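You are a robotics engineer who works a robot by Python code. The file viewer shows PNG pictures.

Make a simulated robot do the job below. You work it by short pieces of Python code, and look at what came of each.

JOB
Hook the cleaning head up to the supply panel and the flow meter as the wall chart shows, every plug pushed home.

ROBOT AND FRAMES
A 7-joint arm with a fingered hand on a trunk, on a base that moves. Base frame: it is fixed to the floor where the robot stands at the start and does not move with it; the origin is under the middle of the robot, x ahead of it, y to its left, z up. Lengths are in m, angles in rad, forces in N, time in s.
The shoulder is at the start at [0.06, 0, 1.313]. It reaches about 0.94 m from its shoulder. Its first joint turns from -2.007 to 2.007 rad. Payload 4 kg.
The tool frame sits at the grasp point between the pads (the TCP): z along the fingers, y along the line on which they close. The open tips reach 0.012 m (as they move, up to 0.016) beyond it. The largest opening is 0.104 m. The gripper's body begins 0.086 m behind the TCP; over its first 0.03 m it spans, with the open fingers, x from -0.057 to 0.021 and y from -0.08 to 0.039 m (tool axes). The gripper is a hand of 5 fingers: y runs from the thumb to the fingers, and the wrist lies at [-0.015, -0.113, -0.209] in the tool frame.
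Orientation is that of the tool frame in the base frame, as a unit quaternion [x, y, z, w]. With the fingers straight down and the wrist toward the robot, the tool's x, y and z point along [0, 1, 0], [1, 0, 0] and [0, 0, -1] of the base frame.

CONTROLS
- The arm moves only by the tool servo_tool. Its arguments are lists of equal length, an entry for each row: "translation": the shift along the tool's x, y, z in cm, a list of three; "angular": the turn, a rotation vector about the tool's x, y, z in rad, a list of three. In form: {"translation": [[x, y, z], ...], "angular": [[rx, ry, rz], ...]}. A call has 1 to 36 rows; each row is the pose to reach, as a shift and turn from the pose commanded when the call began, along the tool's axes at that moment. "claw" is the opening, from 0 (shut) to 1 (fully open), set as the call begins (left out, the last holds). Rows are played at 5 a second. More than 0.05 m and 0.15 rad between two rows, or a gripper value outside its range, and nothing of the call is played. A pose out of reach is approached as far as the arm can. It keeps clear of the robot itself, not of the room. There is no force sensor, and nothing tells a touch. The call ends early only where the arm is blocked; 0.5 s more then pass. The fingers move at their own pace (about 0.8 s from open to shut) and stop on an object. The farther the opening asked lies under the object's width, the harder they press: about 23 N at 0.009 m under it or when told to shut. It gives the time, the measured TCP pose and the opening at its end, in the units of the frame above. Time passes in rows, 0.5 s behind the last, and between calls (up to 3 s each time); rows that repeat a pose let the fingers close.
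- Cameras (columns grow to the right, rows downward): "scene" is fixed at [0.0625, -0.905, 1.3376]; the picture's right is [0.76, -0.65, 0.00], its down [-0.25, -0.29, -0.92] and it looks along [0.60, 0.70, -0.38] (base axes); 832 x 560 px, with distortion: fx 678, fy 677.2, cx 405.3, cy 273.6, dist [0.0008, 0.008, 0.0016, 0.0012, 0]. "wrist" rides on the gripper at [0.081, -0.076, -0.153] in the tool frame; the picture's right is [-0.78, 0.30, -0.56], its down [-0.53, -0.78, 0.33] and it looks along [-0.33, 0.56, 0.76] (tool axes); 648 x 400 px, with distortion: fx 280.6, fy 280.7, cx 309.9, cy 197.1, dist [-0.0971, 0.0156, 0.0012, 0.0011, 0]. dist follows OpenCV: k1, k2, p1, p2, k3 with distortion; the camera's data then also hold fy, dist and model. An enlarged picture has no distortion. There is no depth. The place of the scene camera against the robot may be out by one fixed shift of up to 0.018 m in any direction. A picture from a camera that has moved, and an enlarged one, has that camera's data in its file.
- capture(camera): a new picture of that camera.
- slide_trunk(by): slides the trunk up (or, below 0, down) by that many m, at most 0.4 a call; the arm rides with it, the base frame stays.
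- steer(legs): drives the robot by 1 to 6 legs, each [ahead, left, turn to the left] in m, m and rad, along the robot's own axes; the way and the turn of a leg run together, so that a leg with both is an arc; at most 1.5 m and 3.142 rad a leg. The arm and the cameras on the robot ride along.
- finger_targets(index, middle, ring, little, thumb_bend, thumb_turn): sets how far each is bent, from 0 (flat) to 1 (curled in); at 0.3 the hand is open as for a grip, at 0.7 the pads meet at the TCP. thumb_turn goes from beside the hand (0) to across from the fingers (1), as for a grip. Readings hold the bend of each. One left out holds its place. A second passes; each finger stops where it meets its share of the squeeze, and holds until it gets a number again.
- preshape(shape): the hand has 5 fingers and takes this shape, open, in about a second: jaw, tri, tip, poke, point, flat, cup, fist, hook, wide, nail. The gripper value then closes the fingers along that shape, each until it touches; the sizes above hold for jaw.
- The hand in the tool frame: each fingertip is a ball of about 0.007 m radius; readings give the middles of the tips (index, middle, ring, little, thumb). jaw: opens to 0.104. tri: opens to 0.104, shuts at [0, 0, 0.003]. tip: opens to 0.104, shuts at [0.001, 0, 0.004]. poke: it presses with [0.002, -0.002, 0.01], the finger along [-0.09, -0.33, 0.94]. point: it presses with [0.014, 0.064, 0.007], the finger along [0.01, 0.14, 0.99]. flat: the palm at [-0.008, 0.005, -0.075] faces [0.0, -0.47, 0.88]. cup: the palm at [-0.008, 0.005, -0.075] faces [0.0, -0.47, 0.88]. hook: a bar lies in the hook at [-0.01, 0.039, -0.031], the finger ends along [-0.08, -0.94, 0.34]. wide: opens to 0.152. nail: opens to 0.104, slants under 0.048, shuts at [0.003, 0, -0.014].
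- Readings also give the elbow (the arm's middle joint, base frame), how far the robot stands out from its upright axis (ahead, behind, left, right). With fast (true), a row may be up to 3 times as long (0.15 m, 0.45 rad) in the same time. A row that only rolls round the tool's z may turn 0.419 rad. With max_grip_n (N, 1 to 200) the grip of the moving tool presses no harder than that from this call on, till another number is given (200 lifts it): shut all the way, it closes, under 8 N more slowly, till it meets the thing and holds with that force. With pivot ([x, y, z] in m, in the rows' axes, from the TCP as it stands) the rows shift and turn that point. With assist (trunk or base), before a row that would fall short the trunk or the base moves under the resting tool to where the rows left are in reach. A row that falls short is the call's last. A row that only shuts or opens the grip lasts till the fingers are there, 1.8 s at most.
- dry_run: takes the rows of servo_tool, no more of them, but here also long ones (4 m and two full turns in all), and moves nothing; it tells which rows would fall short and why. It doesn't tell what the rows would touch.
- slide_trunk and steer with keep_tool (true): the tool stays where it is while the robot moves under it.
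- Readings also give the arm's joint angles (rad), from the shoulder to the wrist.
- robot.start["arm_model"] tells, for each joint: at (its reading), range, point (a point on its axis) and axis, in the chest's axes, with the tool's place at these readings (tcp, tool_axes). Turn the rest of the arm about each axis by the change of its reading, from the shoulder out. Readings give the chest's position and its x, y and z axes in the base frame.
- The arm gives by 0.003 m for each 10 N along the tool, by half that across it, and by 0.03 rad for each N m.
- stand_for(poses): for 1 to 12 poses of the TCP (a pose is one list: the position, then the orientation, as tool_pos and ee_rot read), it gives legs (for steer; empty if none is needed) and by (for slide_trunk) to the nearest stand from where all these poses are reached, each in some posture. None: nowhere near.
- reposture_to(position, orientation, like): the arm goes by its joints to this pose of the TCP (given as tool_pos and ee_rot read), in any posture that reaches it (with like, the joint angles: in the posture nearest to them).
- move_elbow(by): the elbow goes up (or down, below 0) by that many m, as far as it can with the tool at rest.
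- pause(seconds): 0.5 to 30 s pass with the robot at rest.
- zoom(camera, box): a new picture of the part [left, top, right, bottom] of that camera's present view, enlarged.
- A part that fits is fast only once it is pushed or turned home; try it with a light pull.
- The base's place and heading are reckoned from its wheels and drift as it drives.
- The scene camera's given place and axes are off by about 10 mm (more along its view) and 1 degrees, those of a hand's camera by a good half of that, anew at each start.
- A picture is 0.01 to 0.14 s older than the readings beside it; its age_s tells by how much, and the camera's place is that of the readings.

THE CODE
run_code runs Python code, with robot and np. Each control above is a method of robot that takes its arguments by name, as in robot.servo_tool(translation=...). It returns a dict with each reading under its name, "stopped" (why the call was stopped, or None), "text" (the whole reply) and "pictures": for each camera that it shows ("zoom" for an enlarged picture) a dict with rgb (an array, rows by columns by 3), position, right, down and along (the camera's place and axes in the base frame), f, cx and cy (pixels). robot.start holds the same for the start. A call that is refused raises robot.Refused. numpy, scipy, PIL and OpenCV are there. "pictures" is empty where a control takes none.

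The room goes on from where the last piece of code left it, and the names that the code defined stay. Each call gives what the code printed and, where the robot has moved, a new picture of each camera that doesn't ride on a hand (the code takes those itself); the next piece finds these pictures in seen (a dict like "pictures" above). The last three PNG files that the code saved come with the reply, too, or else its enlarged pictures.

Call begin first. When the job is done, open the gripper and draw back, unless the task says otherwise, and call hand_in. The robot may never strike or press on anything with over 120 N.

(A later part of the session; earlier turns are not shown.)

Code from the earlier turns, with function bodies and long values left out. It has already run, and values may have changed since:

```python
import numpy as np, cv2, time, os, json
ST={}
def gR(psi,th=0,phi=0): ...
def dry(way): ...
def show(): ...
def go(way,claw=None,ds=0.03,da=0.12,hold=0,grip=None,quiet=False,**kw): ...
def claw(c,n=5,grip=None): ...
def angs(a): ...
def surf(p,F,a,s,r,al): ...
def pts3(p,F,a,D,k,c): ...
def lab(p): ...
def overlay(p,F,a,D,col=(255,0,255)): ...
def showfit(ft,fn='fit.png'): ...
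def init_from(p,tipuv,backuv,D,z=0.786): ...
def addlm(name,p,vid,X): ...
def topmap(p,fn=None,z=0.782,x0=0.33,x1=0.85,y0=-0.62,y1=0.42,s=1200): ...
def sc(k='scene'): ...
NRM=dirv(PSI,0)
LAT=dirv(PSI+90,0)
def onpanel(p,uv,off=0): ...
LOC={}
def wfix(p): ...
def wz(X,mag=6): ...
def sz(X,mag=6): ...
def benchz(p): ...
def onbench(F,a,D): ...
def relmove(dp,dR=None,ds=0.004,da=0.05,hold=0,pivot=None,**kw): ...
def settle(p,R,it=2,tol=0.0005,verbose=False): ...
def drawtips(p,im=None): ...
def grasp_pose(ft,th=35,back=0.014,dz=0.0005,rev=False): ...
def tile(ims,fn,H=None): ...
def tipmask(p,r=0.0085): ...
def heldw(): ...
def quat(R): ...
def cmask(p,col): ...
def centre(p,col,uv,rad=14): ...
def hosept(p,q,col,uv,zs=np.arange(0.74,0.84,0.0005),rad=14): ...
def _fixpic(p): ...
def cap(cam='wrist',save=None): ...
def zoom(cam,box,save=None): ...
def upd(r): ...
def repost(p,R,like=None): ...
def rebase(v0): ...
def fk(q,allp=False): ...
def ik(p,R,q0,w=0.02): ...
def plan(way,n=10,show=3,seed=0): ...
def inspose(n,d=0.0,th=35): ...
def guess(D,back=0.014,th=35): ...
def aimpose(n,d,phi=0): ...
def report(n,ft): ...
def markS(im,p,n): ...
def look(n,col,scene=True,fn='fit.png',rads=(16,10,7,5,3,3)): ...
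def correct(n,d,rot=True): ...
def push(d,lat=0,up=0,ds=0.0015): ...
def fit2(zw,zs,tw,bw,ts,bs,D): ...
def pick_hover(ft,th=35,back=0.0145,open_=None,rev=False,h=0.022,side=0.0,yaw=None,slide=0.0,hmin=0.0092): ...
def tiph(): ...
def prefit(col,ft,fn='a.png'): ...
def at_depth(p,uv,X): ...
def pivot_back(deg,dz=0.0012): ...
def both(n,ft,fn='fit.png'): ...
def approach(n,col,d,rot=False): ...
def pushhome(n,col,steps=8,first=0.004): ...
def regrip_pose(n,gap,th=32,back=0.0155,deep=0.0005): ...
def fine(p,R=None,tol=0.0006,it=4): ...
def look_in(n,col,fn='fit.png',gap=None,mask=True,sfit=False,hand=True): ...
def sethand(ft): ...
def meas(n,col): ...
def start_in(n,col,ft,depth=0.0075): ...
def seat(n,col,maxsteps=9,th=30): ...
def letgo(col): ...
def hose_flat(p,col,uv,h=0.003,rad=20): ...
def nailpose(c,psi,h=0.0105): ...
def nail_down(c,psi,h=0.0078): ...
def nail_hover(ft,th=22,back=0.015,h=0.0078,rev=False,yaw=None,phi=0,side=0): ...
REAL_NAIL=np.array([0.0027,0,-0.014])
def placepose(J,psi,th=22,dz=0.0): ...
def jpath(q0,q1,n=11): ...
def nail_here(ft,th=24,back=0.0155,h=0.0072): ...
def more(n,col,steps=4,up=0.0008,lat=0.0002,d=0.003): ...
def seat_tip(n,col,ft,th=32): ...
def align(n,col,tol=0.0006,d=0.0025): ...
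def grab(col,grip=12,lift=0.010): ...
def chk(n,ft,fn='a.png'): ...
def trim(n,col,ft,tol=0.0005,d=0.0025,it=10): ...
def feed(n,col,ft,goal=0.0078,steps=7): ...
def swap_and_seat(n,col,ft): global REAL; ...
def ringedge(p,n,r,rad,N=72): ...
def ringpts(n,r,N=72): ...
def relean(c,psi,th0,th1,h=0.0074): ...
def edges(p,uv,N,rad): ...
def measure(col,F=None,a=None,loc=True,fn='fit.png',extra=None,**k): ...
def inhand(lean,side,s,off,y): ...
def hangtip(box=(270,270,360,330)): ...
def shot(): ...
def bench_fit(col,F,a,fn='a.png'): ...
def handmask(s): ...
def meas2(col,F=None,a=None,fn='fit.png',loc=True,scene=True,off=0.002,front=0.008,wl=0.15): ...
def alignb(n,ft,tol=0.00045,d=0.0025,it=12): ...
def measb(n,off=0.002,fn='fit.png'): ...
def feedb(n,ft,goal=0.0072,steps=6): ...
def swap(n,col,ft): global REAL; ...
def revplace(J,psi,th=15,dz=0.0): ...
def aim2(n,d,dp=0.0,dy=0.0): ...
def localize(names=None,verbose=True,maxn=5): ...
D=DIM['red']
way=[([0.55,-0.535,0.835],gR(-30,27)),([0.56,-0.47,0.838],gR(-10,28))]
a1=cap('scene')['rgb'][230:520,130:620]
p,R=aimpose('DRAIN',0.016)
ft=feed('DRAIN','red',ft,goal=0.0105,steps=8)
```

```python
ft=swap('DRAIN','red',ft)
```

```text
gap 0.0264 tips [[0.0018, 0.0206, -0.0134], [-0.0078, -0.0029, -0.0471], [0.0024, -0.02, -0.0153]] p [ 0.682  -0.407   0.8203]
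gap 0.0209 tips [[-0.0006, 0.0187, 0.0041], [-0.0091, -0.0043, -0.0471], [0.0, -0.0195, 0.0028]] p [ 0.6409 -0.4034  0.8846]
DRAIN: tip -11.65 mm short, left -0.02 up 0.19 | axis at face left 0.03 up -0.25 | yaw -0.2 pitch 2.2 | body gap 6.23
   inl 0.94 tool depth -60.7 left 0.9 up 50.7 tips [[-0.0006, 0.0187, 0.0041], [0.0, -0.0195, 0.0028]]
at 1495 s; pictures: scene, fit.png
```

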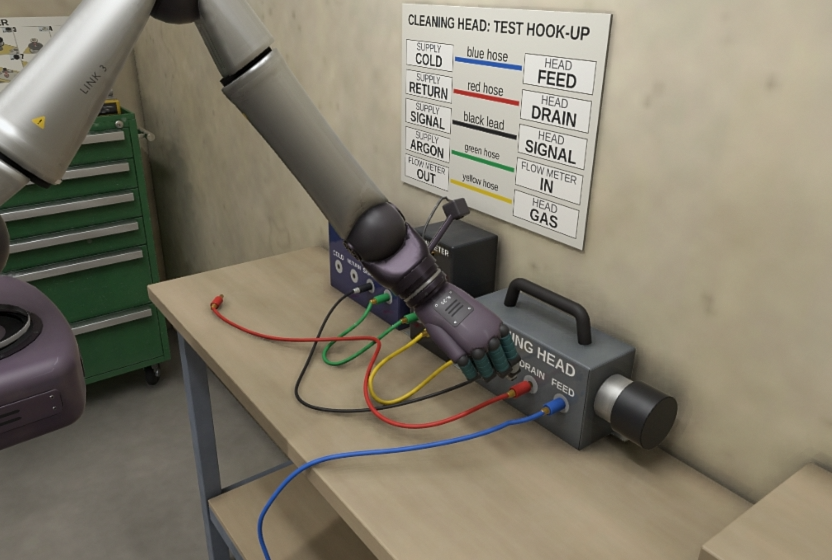

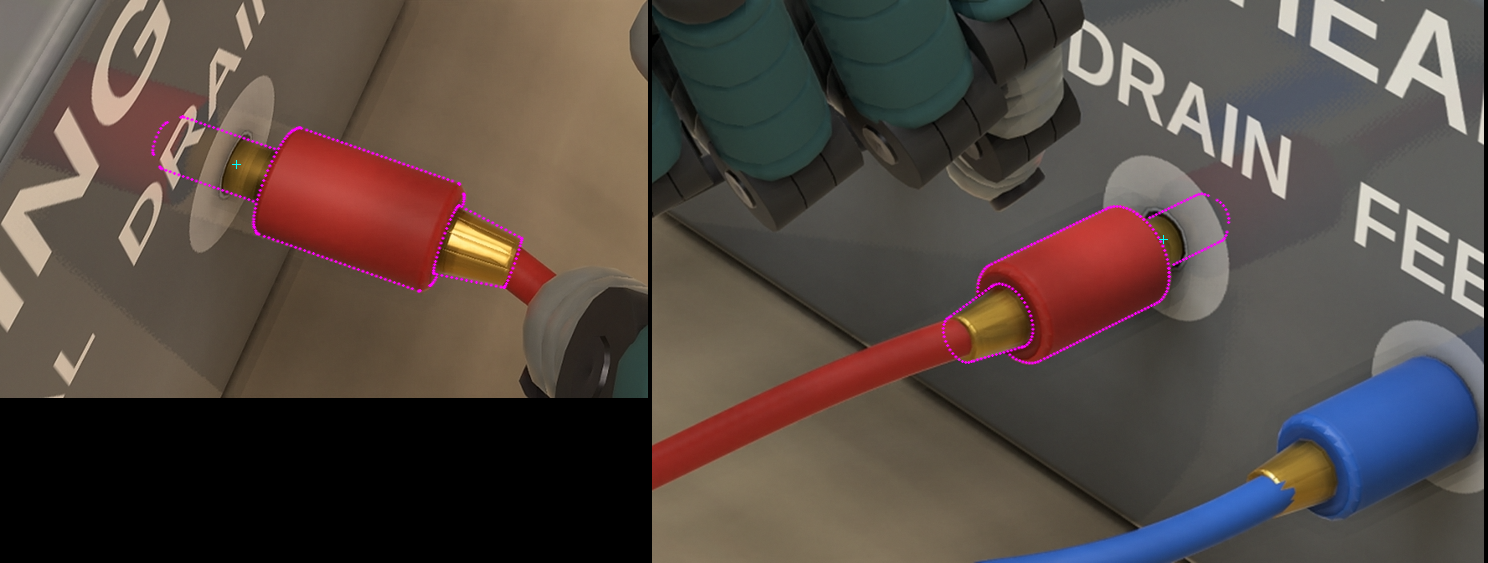

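```python
ft=seat_tip('DRAIN','red',ft)
```

```text
gap 0.0209 tips [[-0.0006, 0.0187, 0.0041], [-0.0091, -0.0043, -0.0471], [0.0, -0.0195, 0.0028]] p [ 0.6616 -0.407   0.8384]
in hand: F [25.3 -0.5 23. ] lean 30.3 side 0.3 s=-31.2 below pads 2.7 y -0.6 gap 0.0209
DRAIN: tip -11.53 mm short, left 0.13 up 0.25 | axis at face left 0.19 up -0.10 | yaw -0.3 pitch 1.7 | body gap 6.36
   inl 0.94 tool depth -40.0 left -0.2 up 5.8 tips [[-0.0006, 0.0187, 0.0041], [0.0, -0.0195, 0.0028]]
fine err [0.3 0.5 0.1]
gap 0.0 tips [[0.0009, 0.0083, 0.0049], [-0.0081, -0.002, -0.0591], [-0.0002, -0.0082, 0.0046]] p [ 0.6603 -0.4076  0.8365]
in hand: F [27.9 -0.6 20.9] lean 30.2 side -1.3 s=-32.5 below pads -0.4 y 0.2 gap 0.0
DRAIN: tip -11.74 mm short, left 0.29 up 0.43 | axis at face left 0.04 up 0.05 | yaw 1.2 pitch 1.9 | body gap 6.15
   inl 0.81 tool depth -40.9 left -0.6 up 2.7 tips [[0.0009, 0.0083, 0.0049], [-0.0002, -0.0082, 0.0046]]
in hand: F [29.2 -0.6 22.3] lean 30.8 side -1.6 s=-34.2 below pads -0.2 y 0.4 gap 0.0
DRAIN: tip -13.09 mm short, left 0.23 up 0.33 | axis at face left -0.08 up 0.04 | yaw 1.4 pitch 1.3 | body gap 4.80
   inl 0.75 tool depth -41.4 left -0.6 up 3.3 tips [[0.0079, 0.0084, 0.0061], [0.0028, -0.0095, 0.0045]]
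in hand: F [27.7 -0.6 20.9] lean 30.8 side -2.3 s=-32.2 below pads -0.6 y 0.7 gap 0.0
DRAIN: tip -13.09 mm short, left 0.25 up 0.35 | axis at face left -0.18 up 0.12 | yaw 1.9 pitch 1.0 | body gap 4.79
   inl 0.83 tool depth -39.3 left -0.6 up 3.2 tips [[0.0007, 0.0074, 0.0052], [-0.0006, -0.0067, 0.0026]]
in hand: F [27.5 -0.7 19.9] lean 29.8 side -3.0 s=-31.6 below pads -0.9 y 0.9 gap 0.0
DRAIN: tip -13.21 mm short, left 0.37 up 0.45 | axis at face left -0.20 up 0.04 | yaw 2.5 pitch 1.7 | body gap 4.66
   inl 0.85 tool depth -38.5 left -0.8 up 2.4 tips [[0.0007, 0.0074, 0.0052], [-0.0024, -0.0066, 0.0029]]
in hand: F [27.1 -0.7 20. ] lean 30.2 side -3.1 s=-31.3 below pads -0.8 y 1.0 gap 0.0
DRAIN: tip -13.64 mm short, left 0.37 up 0.43 | axis at face left -0.21 up 0.12 | yaw 2.5 pitch 1.3 | body gap 4.24
   inl 0.83 tool depth -37.8 left -0.7 up 2.9 tips [[0.0007, 0.0074, 0.0052], [-0.0024, -0.0066, 0.0029]]
in hand: F [26.5 -0.7 20.7] lean 31.3 side -3.1 s=-31.1 below pads -0.5 y 1.0 gap 0.0
DRAIN: tip -14.58 mm short, left 0.34 up 0.25 | axis at face left -0.27 up 0.22 | yaw 2.4 pitch 0.1 | body gap 3.30
   inl 0.83 tool depth -36.7 left -0.6 up 4.0 tips [[0.0007, 0.0074, 0.0052], [-0.0024, -0.0066, 0.0029]]
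in hand: F [26.5 -0.7 20.4] lean 31.4 side -2.7 s=-31.0 below pads -0.8 y 0.8 gap 0.0
DRAIN: tip -18.17 mm short, left 0.42 up 0.14 | axis at face left -0.20 up 0.14 | yaw 2.0 pitch -0.0 | body gap -0.28
   inl 0.83 tool depth -33.0 left -0.4 up 3.7 tips [[0.0007, 0.0074, 0.0052], [-0.0024, -0.0066, 0.0029]]
cmd [15.   1.1  1.5] moved [8.4 0.2 0.5]
at 1510 s; pictures: scene, a.png
```

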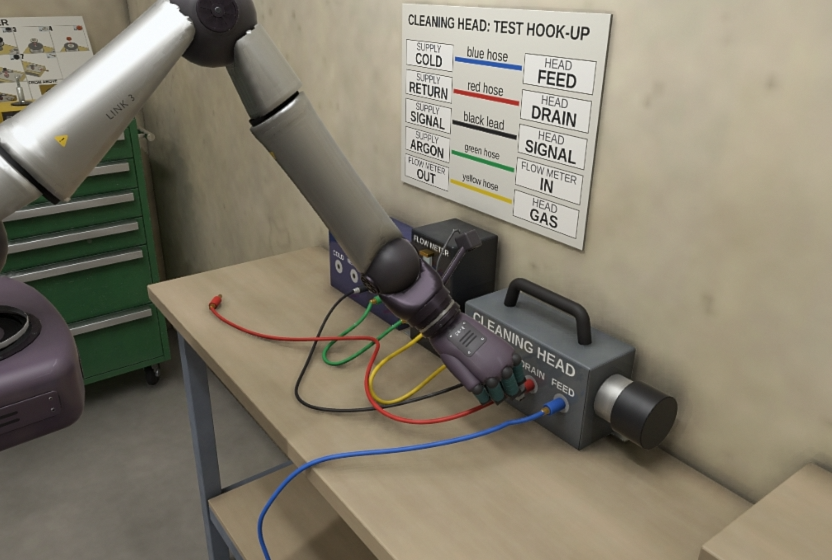

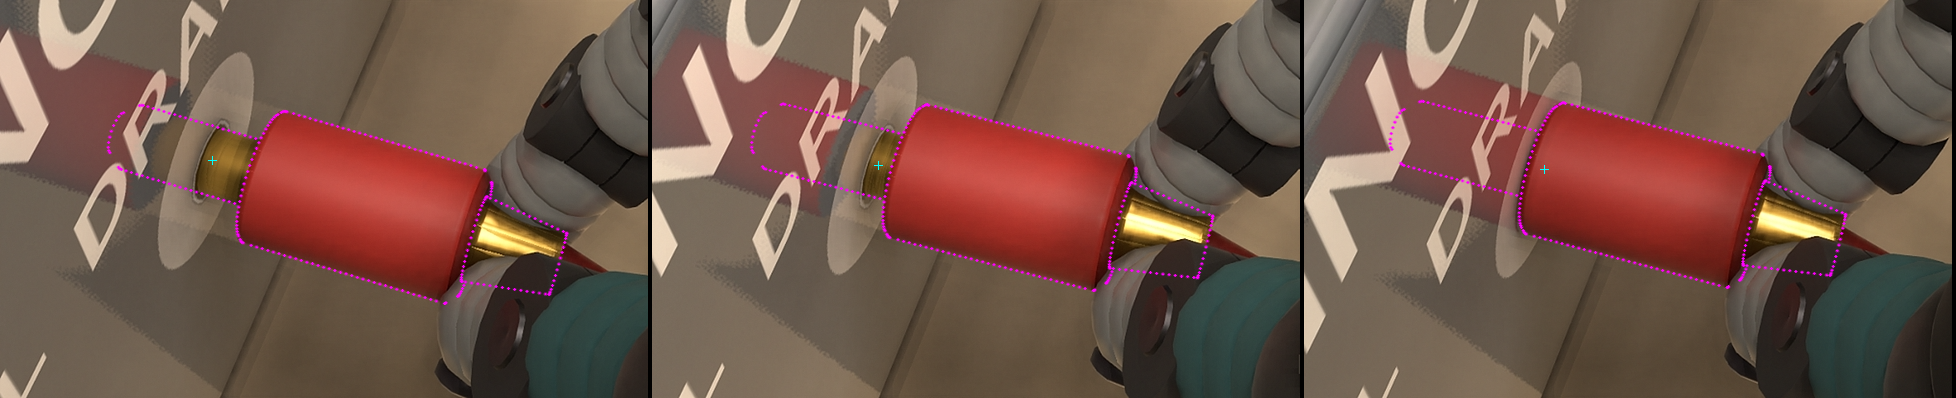

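```python
ft=more('DRAIN','red',steps=1,up=0.0,lat=0.0002,d=0.0015)
letgo('red')
relmove(-NRM*0.02+[0,0,0.015],ds=0.01,hold=2)
ft=look_in('DRAIN','red',gap=0,mask=False,hand=False,sfit=True,fn='a.png')
ft=look_in('FEED','blue',gap=0,mask=False,hand=False,sfit=True,fn='b.png')
topmap(cap('scene'),'map.png')
```

```text
in hand: F [26.5 -0.6 20.3] lean 31.6 side -2.7 s=-30.8 below pads -0.9 y 0.8 gap 0.0
DRAIN: tip -18.19 mm short, left 0.32 up 0.02 | axis at face left -0.26 up 0.09 | yaw 1.8 pitch -0.2 | body gap -0.30
   inl 0.83 tool depth -32.8 left -0.4 up 3.6 tips [[0.0007, 0.0074, 0.0052], [-0.0027, -0.0071, 0.0032]]
lag 7.3
gap 0.0258 tips [[-0.0004, 0.0203, 0.0039], [-0.0085, -0.0044, -0.0468], [0.0002, -0.0204, 0.0027]] p [ 0.6704 -0.4085  0.8374]
DRAIN: tip -18.32 mm short, left 0.09 up -0.01 | axis at face left -0.18 up 0.04 | yaw 0.8 pitch -0.1 | body gap -0.42
   inl 0.94 tool depth -59.2 left 0.5 up 59.1 tips [[-0.0004, 0.0203, 0.0039], [0.0002, -0.0204, 0.0027]]
FEED: tip -18.31 mm short, left -0.02 up 0.10 | axis at face left 0.11 up -0.15 | yaw -0.4 pitch 0.8 | body gap -0.41
   inl 0.96 tool depth -59.2 left 55.6 up 59.2 tips [[-0.0004, 0.0203, 0.0039], [0.0002, -0.0204, 0.0027]]
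at 1517 s; pictures: scene, a.png, b.png, map.png
```

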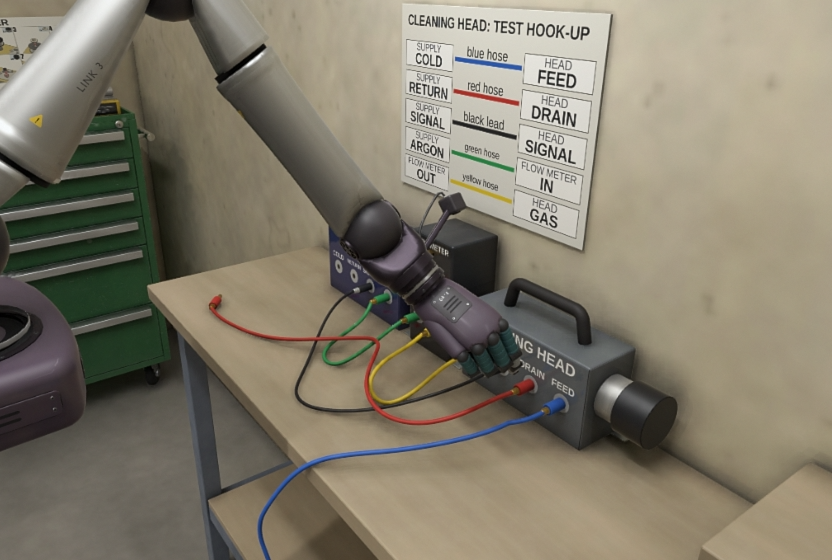

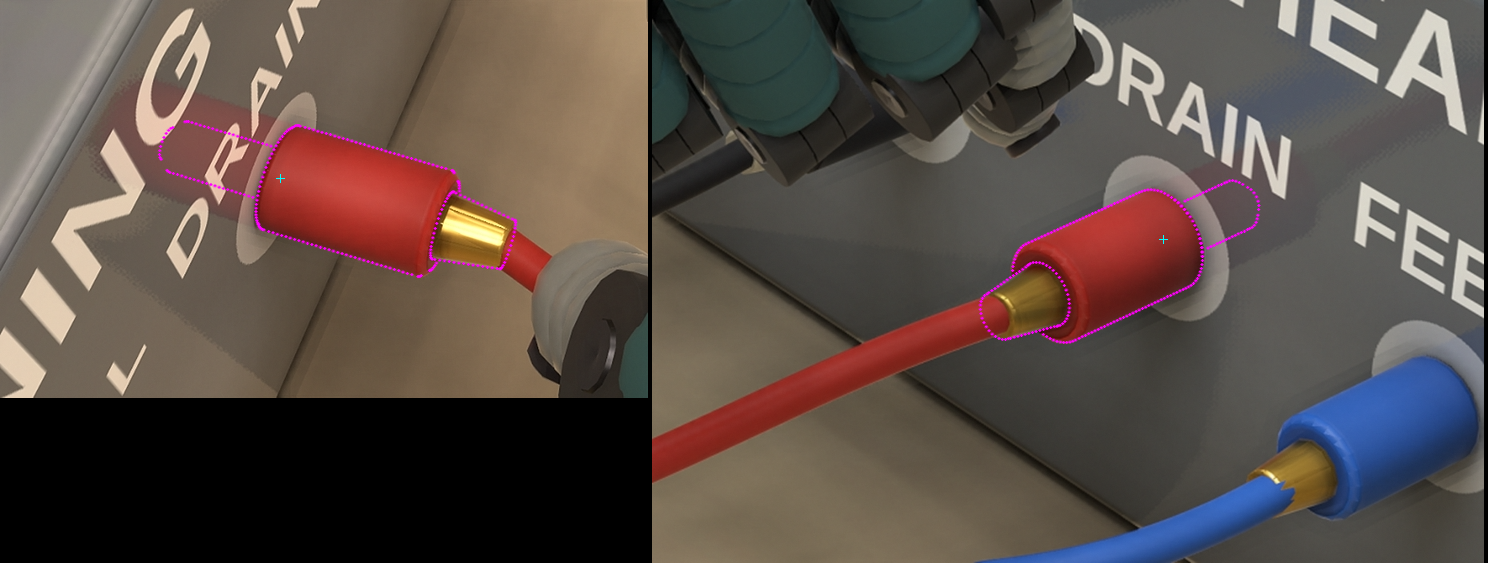

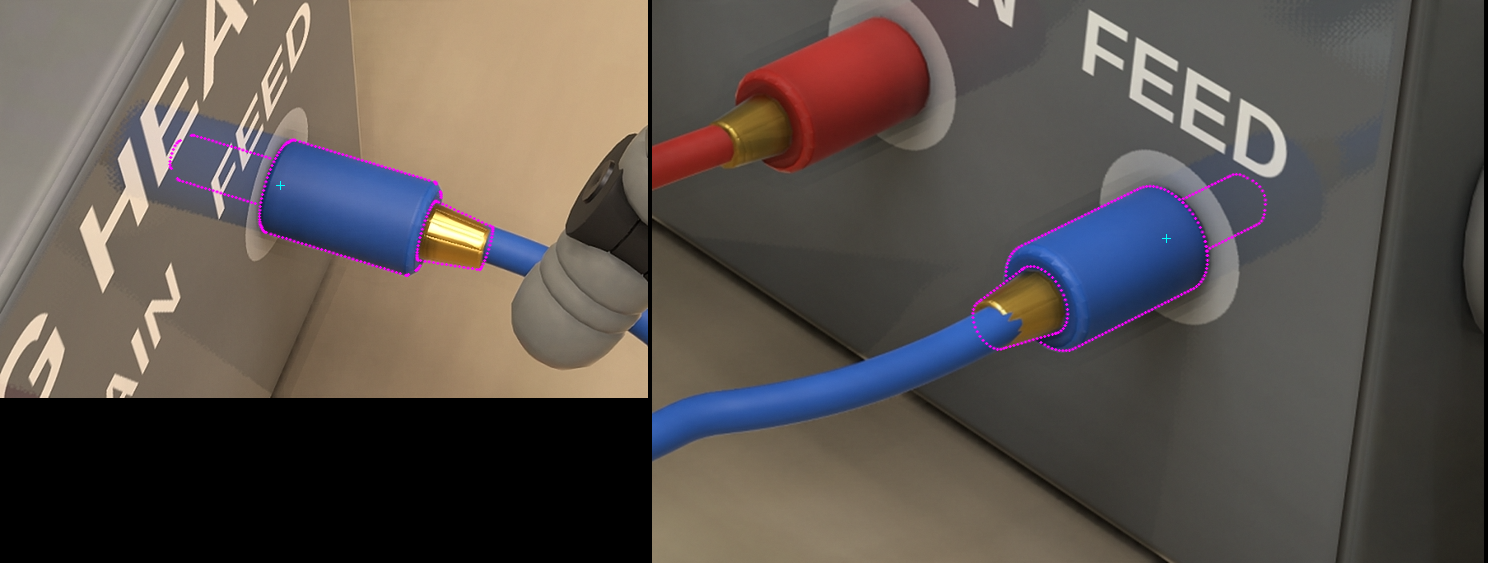

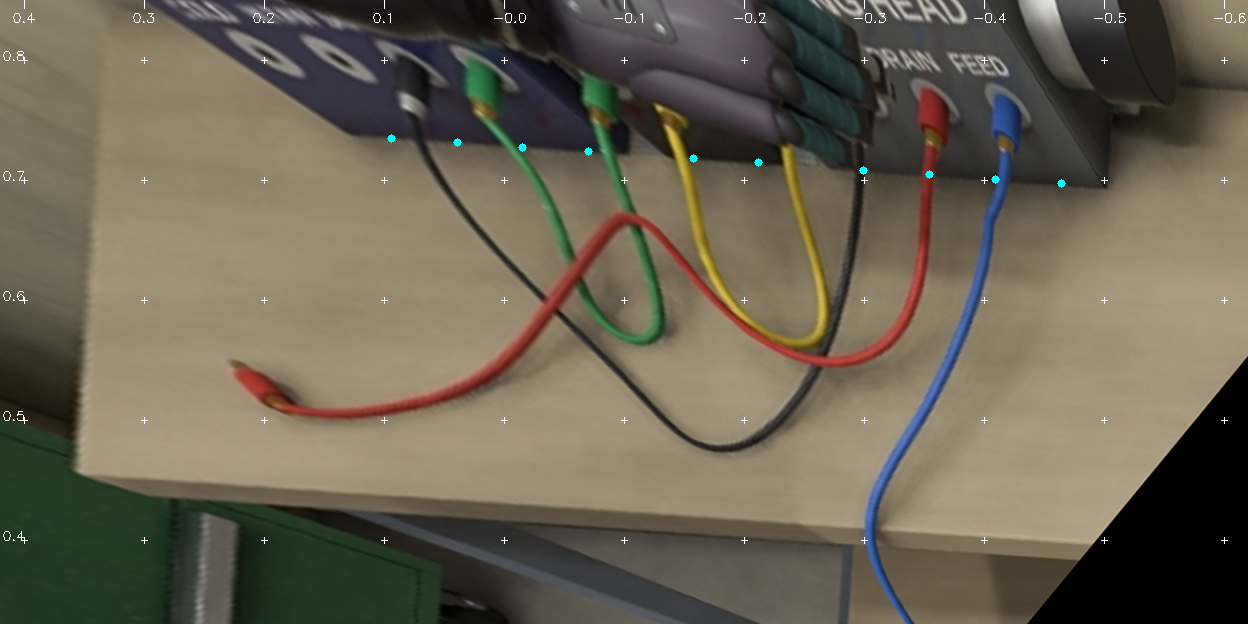

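```python
way=[([0.58,-0.38,0.92],gR(0,26)),([0.54,0.10,0.91],gR(40,26)),([0.527,0.20,0.87],gR(50,26))]
print(dry(way)['text'][:100])
go(way,ds=0.03,da=0.1,hold=1)
upd(robot.preshape(shape='nail')); REAL=REAL_NAIL
claw(0.25,n=5)
go(([0.525,0.20,0.82],gR(50,26)),ds=0.012,hold=2)
w=localize()
X=np.array([0.525,0.203,0.786])
zy=wz(X,3); sy=sz(X,8); tile([zy['rgb'],sy['rgb']],'a.png')
```

```text
every row is in reach
fingertips at the last pose, as now bent (base frame): [[0.54, 0.19, 0.868], [
at [0.5268 0.2006 0.8721] err mm [ 0.2 -0.6 -2.1] rot deg [-0.12 -0.31  0.07] gap 0.0258
gap 0.0266 tips [[0.002, 0.0195, -0.0137], [-0.0082, -0.0036, -0.0467], [0.003, -0.0201, -0.0152]] p [0.5268 0.2005 0.8721]
at [0.5242 0.1995 0.8203] err mm [ 0.8  0.5 -0.3] rot deg [0.09 0.03 0.17] gap 0.0266
loc {'COLD': 72, 'RET': 72, 'SSIG': 56, 'ARGON': 56, 'GAS': 56} d [ 1.24 -1.19  0.19  0.7  -0.48 -1.13] tool [0.5258 0.1981 0.8208] vs reading [ 1.6 -1.3  0.5]
at 1528 s; pictures: scene, a.png
```

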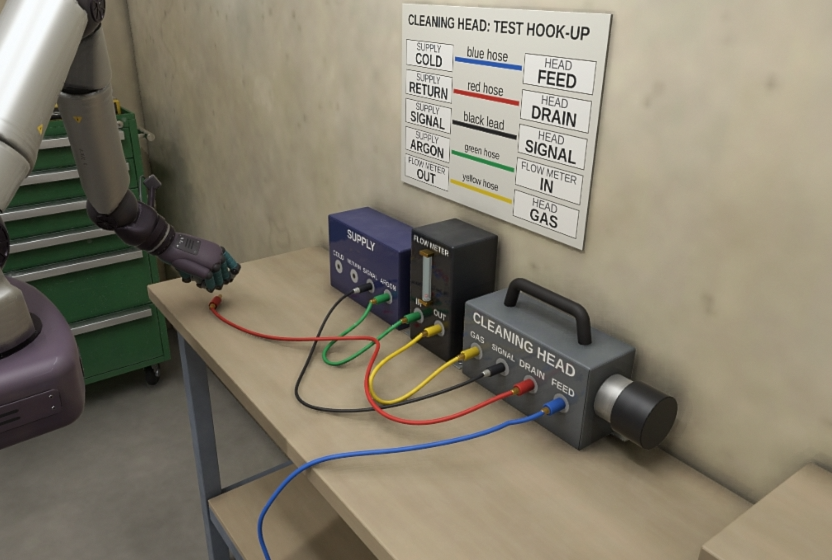

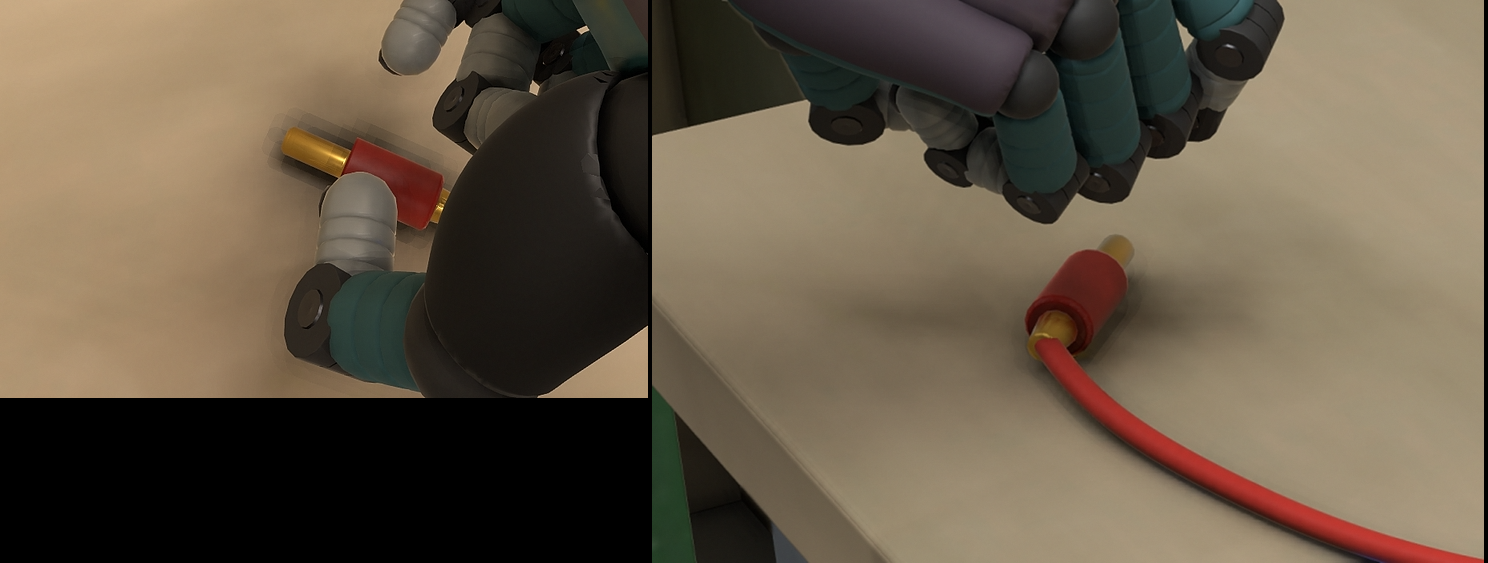

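```python
f=fit2(zy,sy,(286,140),(466,214),(1120-652,247),(1043-652,346),D)
nail_hover(f,th=26,back=0.0178,h=0.0072)
f2=prefit('red',f)
```

```text
tri [ 0.   0.8 52.6]
F [0.5299 0.1962 0.7873] yaw,pitch [45.4 -0.1] D [ 7.8999 26.      3.9    17.9   ] inl [(0, 'pin', 59, 59), (0, 'body', 95, 150), (1, 'pin', 23, 29), (1, 'body', 114, 129)] sd [0.06 0.07 0.09 0.07 0.11] shifts [ 0.2  -0.06  0.05 -0.2   0.06 -0.05]
hover err [ -0.1   0.8 -11.1]
low err [ 0.3 -0.4 -5.9]
tip heights [7.9 9.5] err [-0.2  0.2 -1.5] gap 0.0267
in hand: F [ 18.8  -1.5 -10.1] lean 16.9 side 0.0 s=-16.6 below pads -0.9 y -1.6 gap 0.0267
at 1533 s; pictures: scene, a.png
```

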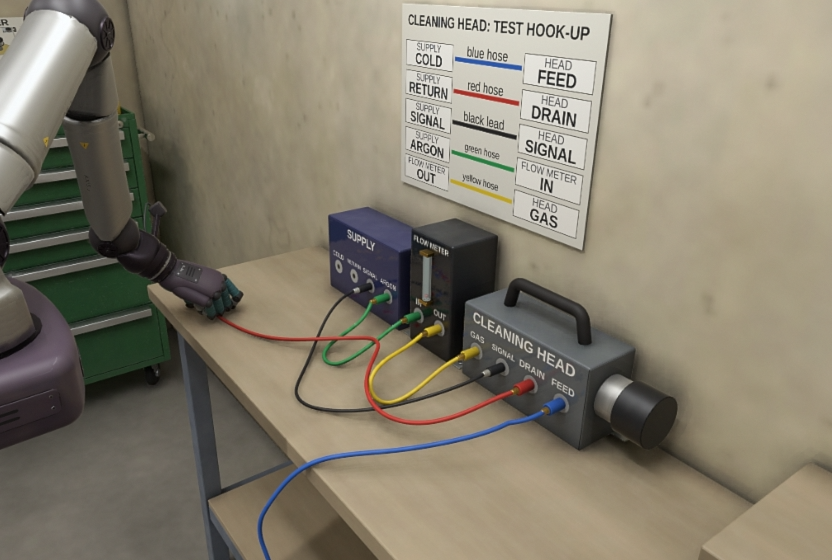

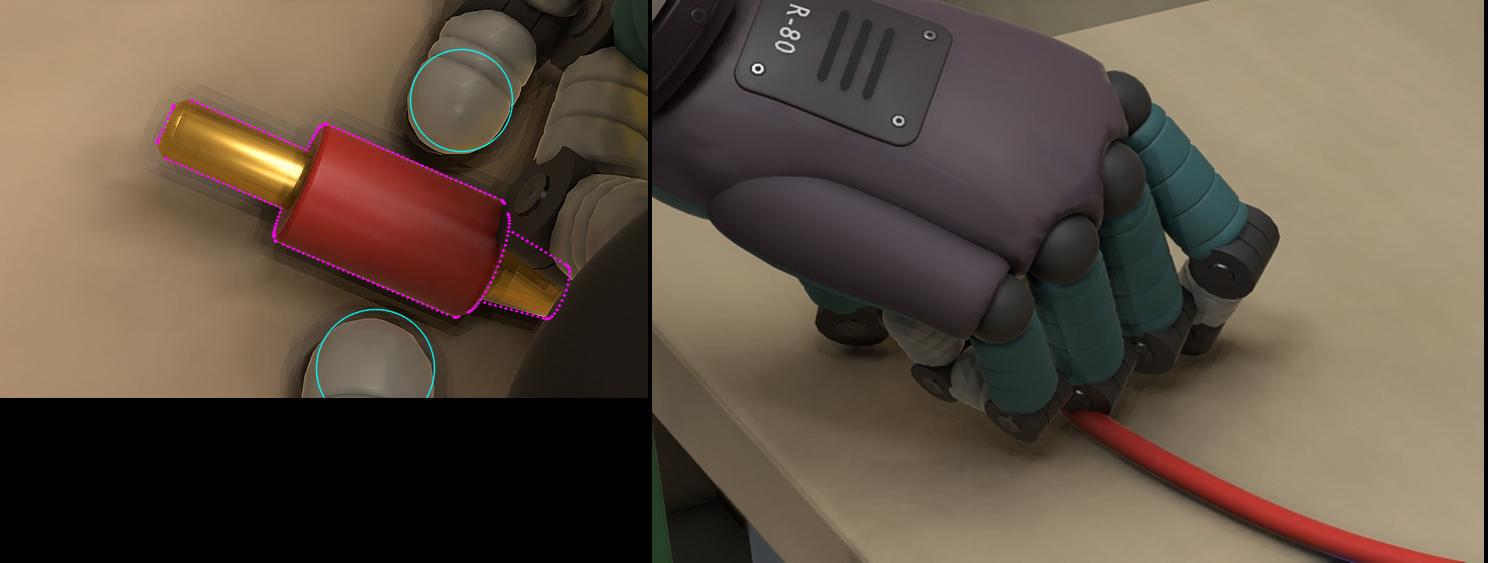

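```python
claw(0.19,n=5,grip=5)
ft=measure('red',fn=None)
claw(0,n=7,grip=5)
claw(0,n=3,grip=20)
ft=measure('red',fn=None)
relmove([0,0,0.012],hold=2)
ft=measure('red',extra=[sz(ft['F'],5)['rgb']],fn='a.png');print(ft['F'],angs(ft['a']))
```

```text
gap 0.0211 tips [[0.0029, 0.0175, -0.0148], [-0.0082, -0.0036, -0.0467], [0.0034, -0.0187, -0.0154]] p [0.5204 0.1867 0.774 ]
inl 0.80 in hand: F [ 19.4   1.7 -11.5] lean 12.2 side 2.0 s=-16.9 below pads -1.0 y 1.1 gap 0.0211
gap 0.0106 tips [[0.0028, 0.0117, -0.0135], [-0.0079, -0.0028, -0.0572], [0.0027, -0.0155, -0.0144]] p [0.5211 0.1858 0.7742]
gap 0.0093 tips [[0.0023, 0.0096, -0.0139], [-0.0083, -0.0034, -0.0577], [0.0041, -0.0145, -0.0144]] p [0.5209 0.1861 0.7738]
inl 0.60 in hand: F [ 20.5  -2.4 -12.9] lean 10.9 side -1.2 s=-17.7 below pads -2.3 y -2.1 gap 0.0093
inl 0.62 in hand: F [ 19.9  -2.5 -11.6] lean 11.3 side -2.9 s=-17.4 below pads -1.0 y -1.6 gap 0.0087
[0.5281 0.1969 0.8027] (np.float64(48.336800682925045), np.float64(14.674496058180234))
at 1538 s; pictures: scene, a.png
```

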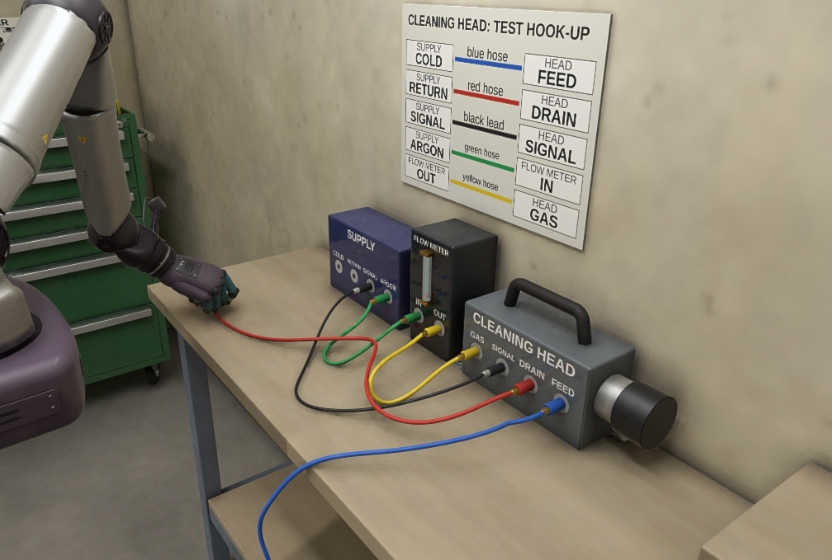

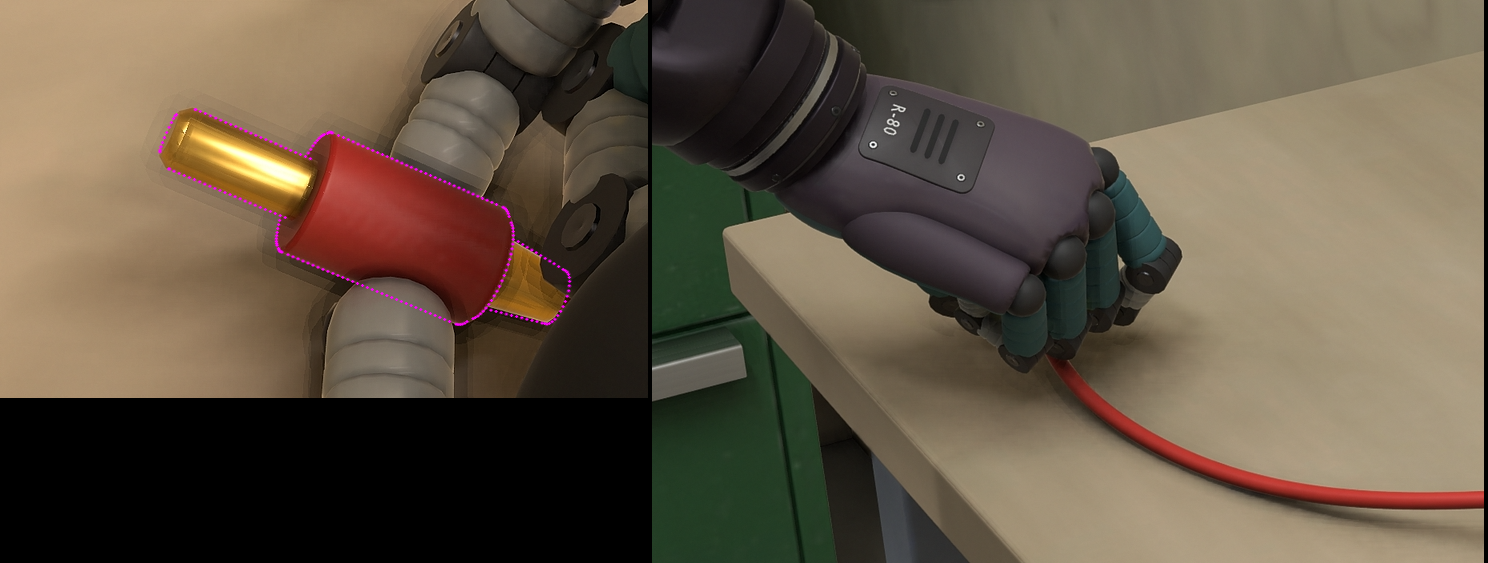

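```python
t=np.array(ST['r']['fingertips']);m=(t[0]+t[4])/2
c=np.array([0.62,0.15,0.0]);c[2]=benchz(c)+0.0085
R0=gR(35,26)
go([(c-R0@m+[0,0,0.015],R0),(c-R0@m+[0,0,0.005],R0)],ds=0.007,da=0.06,hold=2)
localize(maxn=4);print(tiph())
relmove((c-R0@m-LOC['tp'])*[0.5,0.5,1],ds=0.002,hold=2)
localize(verbose=False,maxn=4);print(tiph())
F,a=inhand(22,0,0.017,0.0,-0.0016)
ft=measure('red',F=F,a=a,extra=[sz(F,6)['rgb']],fn='a.png');print(ft['F'],angs(ft['a']))
```

```text
at [0.6234 0.1518 0.7792] err mm [ 0.4 -1.  -0.7] rot deg [ 0.14 -0.24 -0.45] gap 0.0087
loc {'COLD': 72, 'RET': 72, 'SSIG': 57, 'OUT': 39} d [ 0.49 -0.84  0.23  0.   -0.31 -0.79] tool [0.6243 0.1511 0.7786] vs reading [ 0.9 -0.6 -0.7]
[12.8 14.4]
[ 8.4 10. ]
inl 0.63 in hand: F [ 19.8  -2.7 -10.8] lean 14.8 side -3.4 s=-17.5 below pads -1.3 y -1.7 gap 0.0087
[0.6334 0.1603 0.7926] (np.float64(38.790185437480936), np.float64(10.950512174408686))
at 1544 s; pictures: scene, a.png
```

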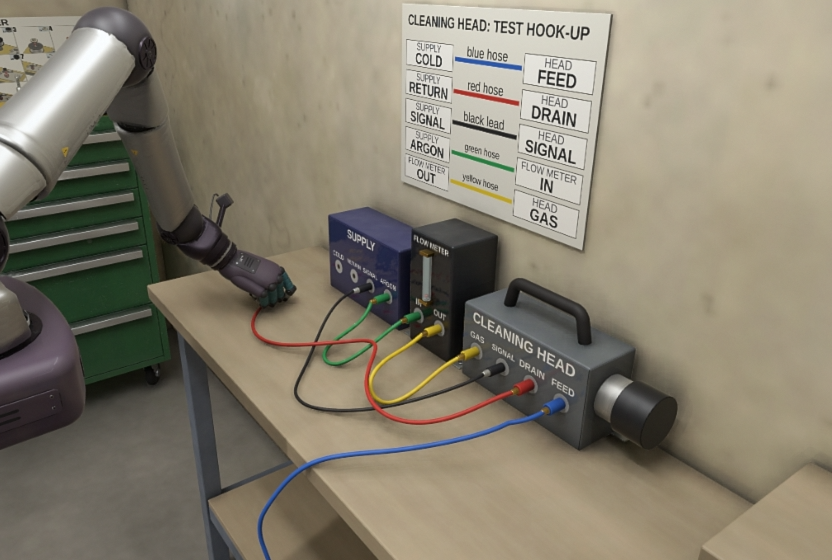

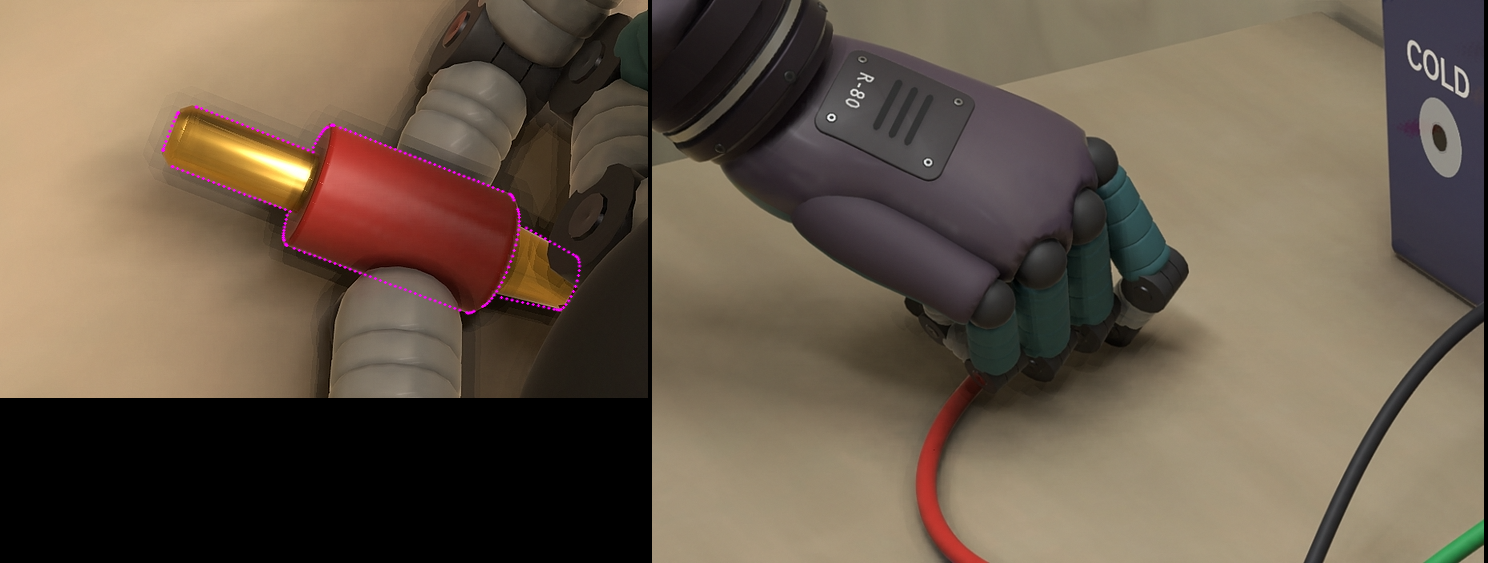

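```python
relmove([0,0,0.001],hold=1)
claw(0.19,n=5,grip=5)
F,a=inhand(24,0,0.017,0.001,-0.0016)
ft=measure('red',F=F,a=a,fn=None)
claw(0,n=7,grip=5)
ft=measure('red',fn=None)
claw(0,n=3,grip=20)
relmove([0,0,0.012],hold=2)
ft=measure('red',extra=[sz(ft['F'],5)['rgb']],fn='a.png');print(ft['F'],angs(ft['a']))
```

```text
gap 0.0189 tips [[0.0033, 0.0163, -0.0129], [-0.0084, -0.0022, -0.0591], [0.0033, -0.0175, -0.015]] p [0.6231 0.1504 0.7742]
inl 0.82 in hand: F [18.2 -4.7 -5. ] lean 24.3 side -4.7 s=-18.1 below pads 1.9 y -3.2 gap 0.0189
gap 0.0118 tips [[0.003, 0.0124, -0.0129], [-0.0096, -0.0042, -0.0526], [0.0026, -0.0145, -0.0151]] p [0.6232 0.1504 0.7742]
inl 0.73 in hand: F [18.1 -2.7 -5.3] lean 25.2 side -4.1 s=-17.8 below pads 1.3 y -1.4 gap 0.0118
gap 0.0103 tips [[0.0035, 0.0112, -0.0138], [-0.0089, -0.0025, -0.0585], [0.0033, -0.0134, -0.0148]] p [0.6232 0.1504 0.774 ]
inl 0.71 in hand: F [18.5 -2.5 -5.5] lean 24.6 side -2.8 s=-18.0 below pads 1.1 y -1.6 gap 0.0102
[0.633  0.1603 0.7988] (np.float64(38.069557031560365), np.float64(1.1121246090609611))
at 1550 s; pictures: scene, a.png
```

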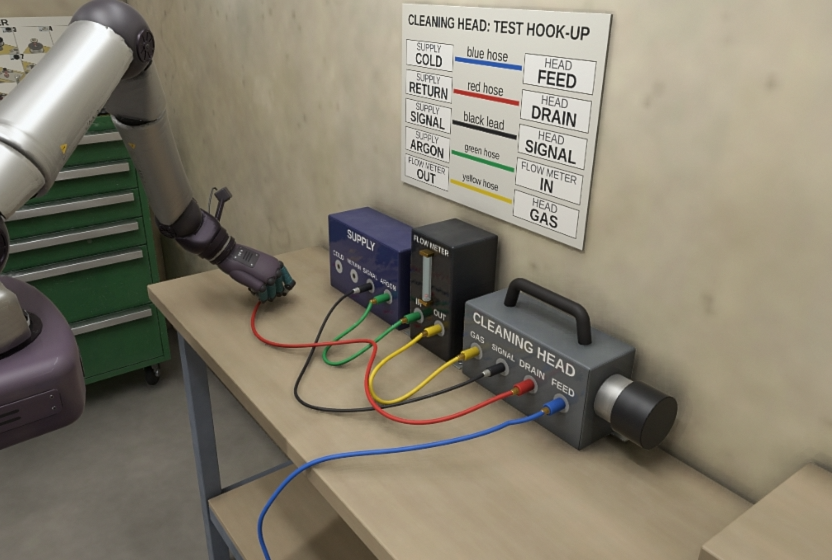

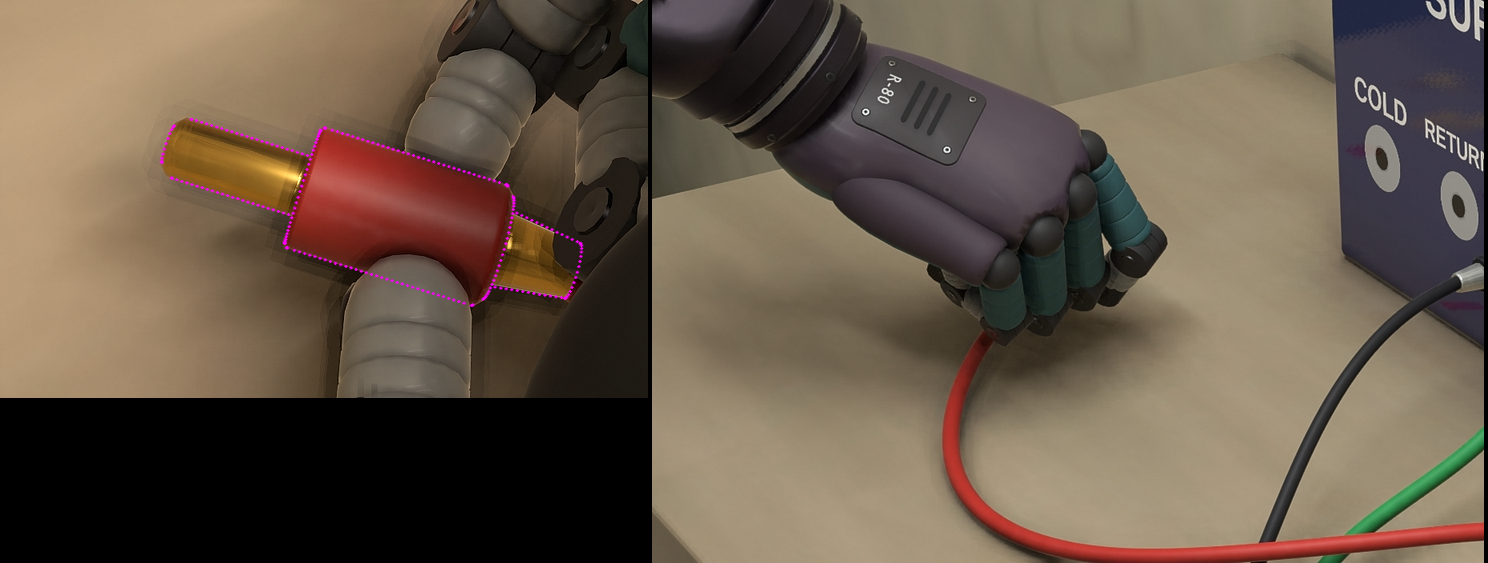

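```python
p,R=aimpose('RET',0.016)
go([(np.array([0.635,0.11,0.815]),gR(12,25)),(p-NRM*0.02+LAT*0.008+[0,0,0.002],R),(p,R)],ds=0.007,da=0.06,hold=2)
ft=meas('RET','red')
chk('RET',ft)
```

```text
at [0.6821 0.0419 0.8222] err mm [ 0.6 -1.3 -1.3] rot deg [-0.06  0.26  0.11] gap 0.0102
inl 0.73 in hand: F [18.7 -2.3 -5.9] lean 22.4 side -2.5 s=-17.9 below pads 1.4 y -1.5 gap 0.0102
RET: tip 16.69 mm short, left -0.63 up 2.44 | axis at face left -0.76 up 3.11 | yaw -0.5 pitch 2.3 | body gap 34.57
at 1555 s; pictures: scene, a.png
```

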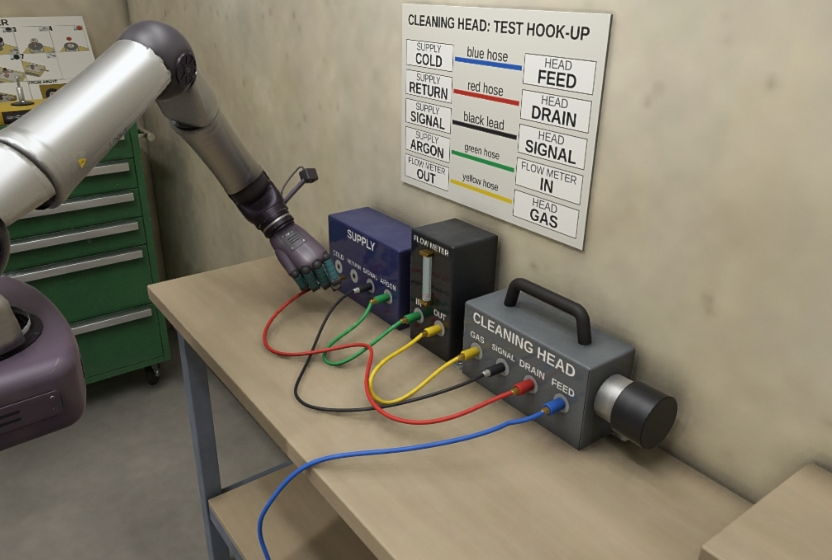

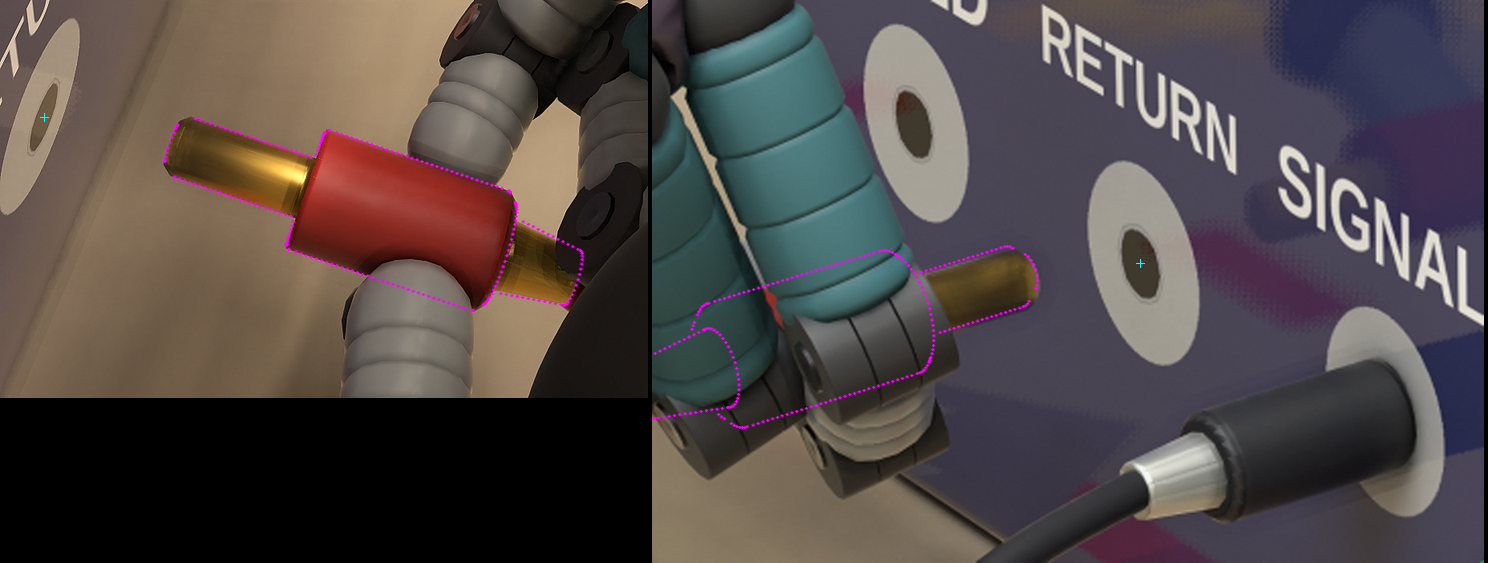

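```python
BIAS=np.array([0,0.0001,0.00025])
e=ft['e']+BIAS
relmove(NRM*(e[0]-0.006)-LAT*e[1]*0.7-np.array([0,0,e[2]*0.8]),hold=2,ds=0.003)
ft=meas('RET','red')
e=ft['e']+BIAS
relmove(NRM*(e[0]-0.003)-LAT*e[1]*0.4-np.array([0,0,e[2]*0.4]),hold=2,ds=0.003)
ft=meas('RET','red')
ft=trim('RET','red',ft)
```

```text
inl 0.73 in hand: F [18.7 -2.2 -6. ] lean 22.1 side -2.4 s=-17.9 below pads 1.4 y -1.5 gap 0.0102
RET: tip 5.09 mm short, left -1.37 up -0.11 | axis at face left -1.42 up 0.13 | yaw -0.5 pitch 2.7 | body gap 22.97
inl 0.72 in hand: F [18.7 -2.2 -6. ] lean 21.9 side -2.4 s=-17.9 below pads 1.4 y -1.5 gap 0.0102
RET: tip 2.73 mm short, left -0.20 up -0.21 | axis at face left -0.22 up -0.08 | yaw -0.6 pitch 2.9 | body gap 20.61
trimmed [ 2.73 -0.1   0.04]
at 1557 s; pictures: scene, a.png
```

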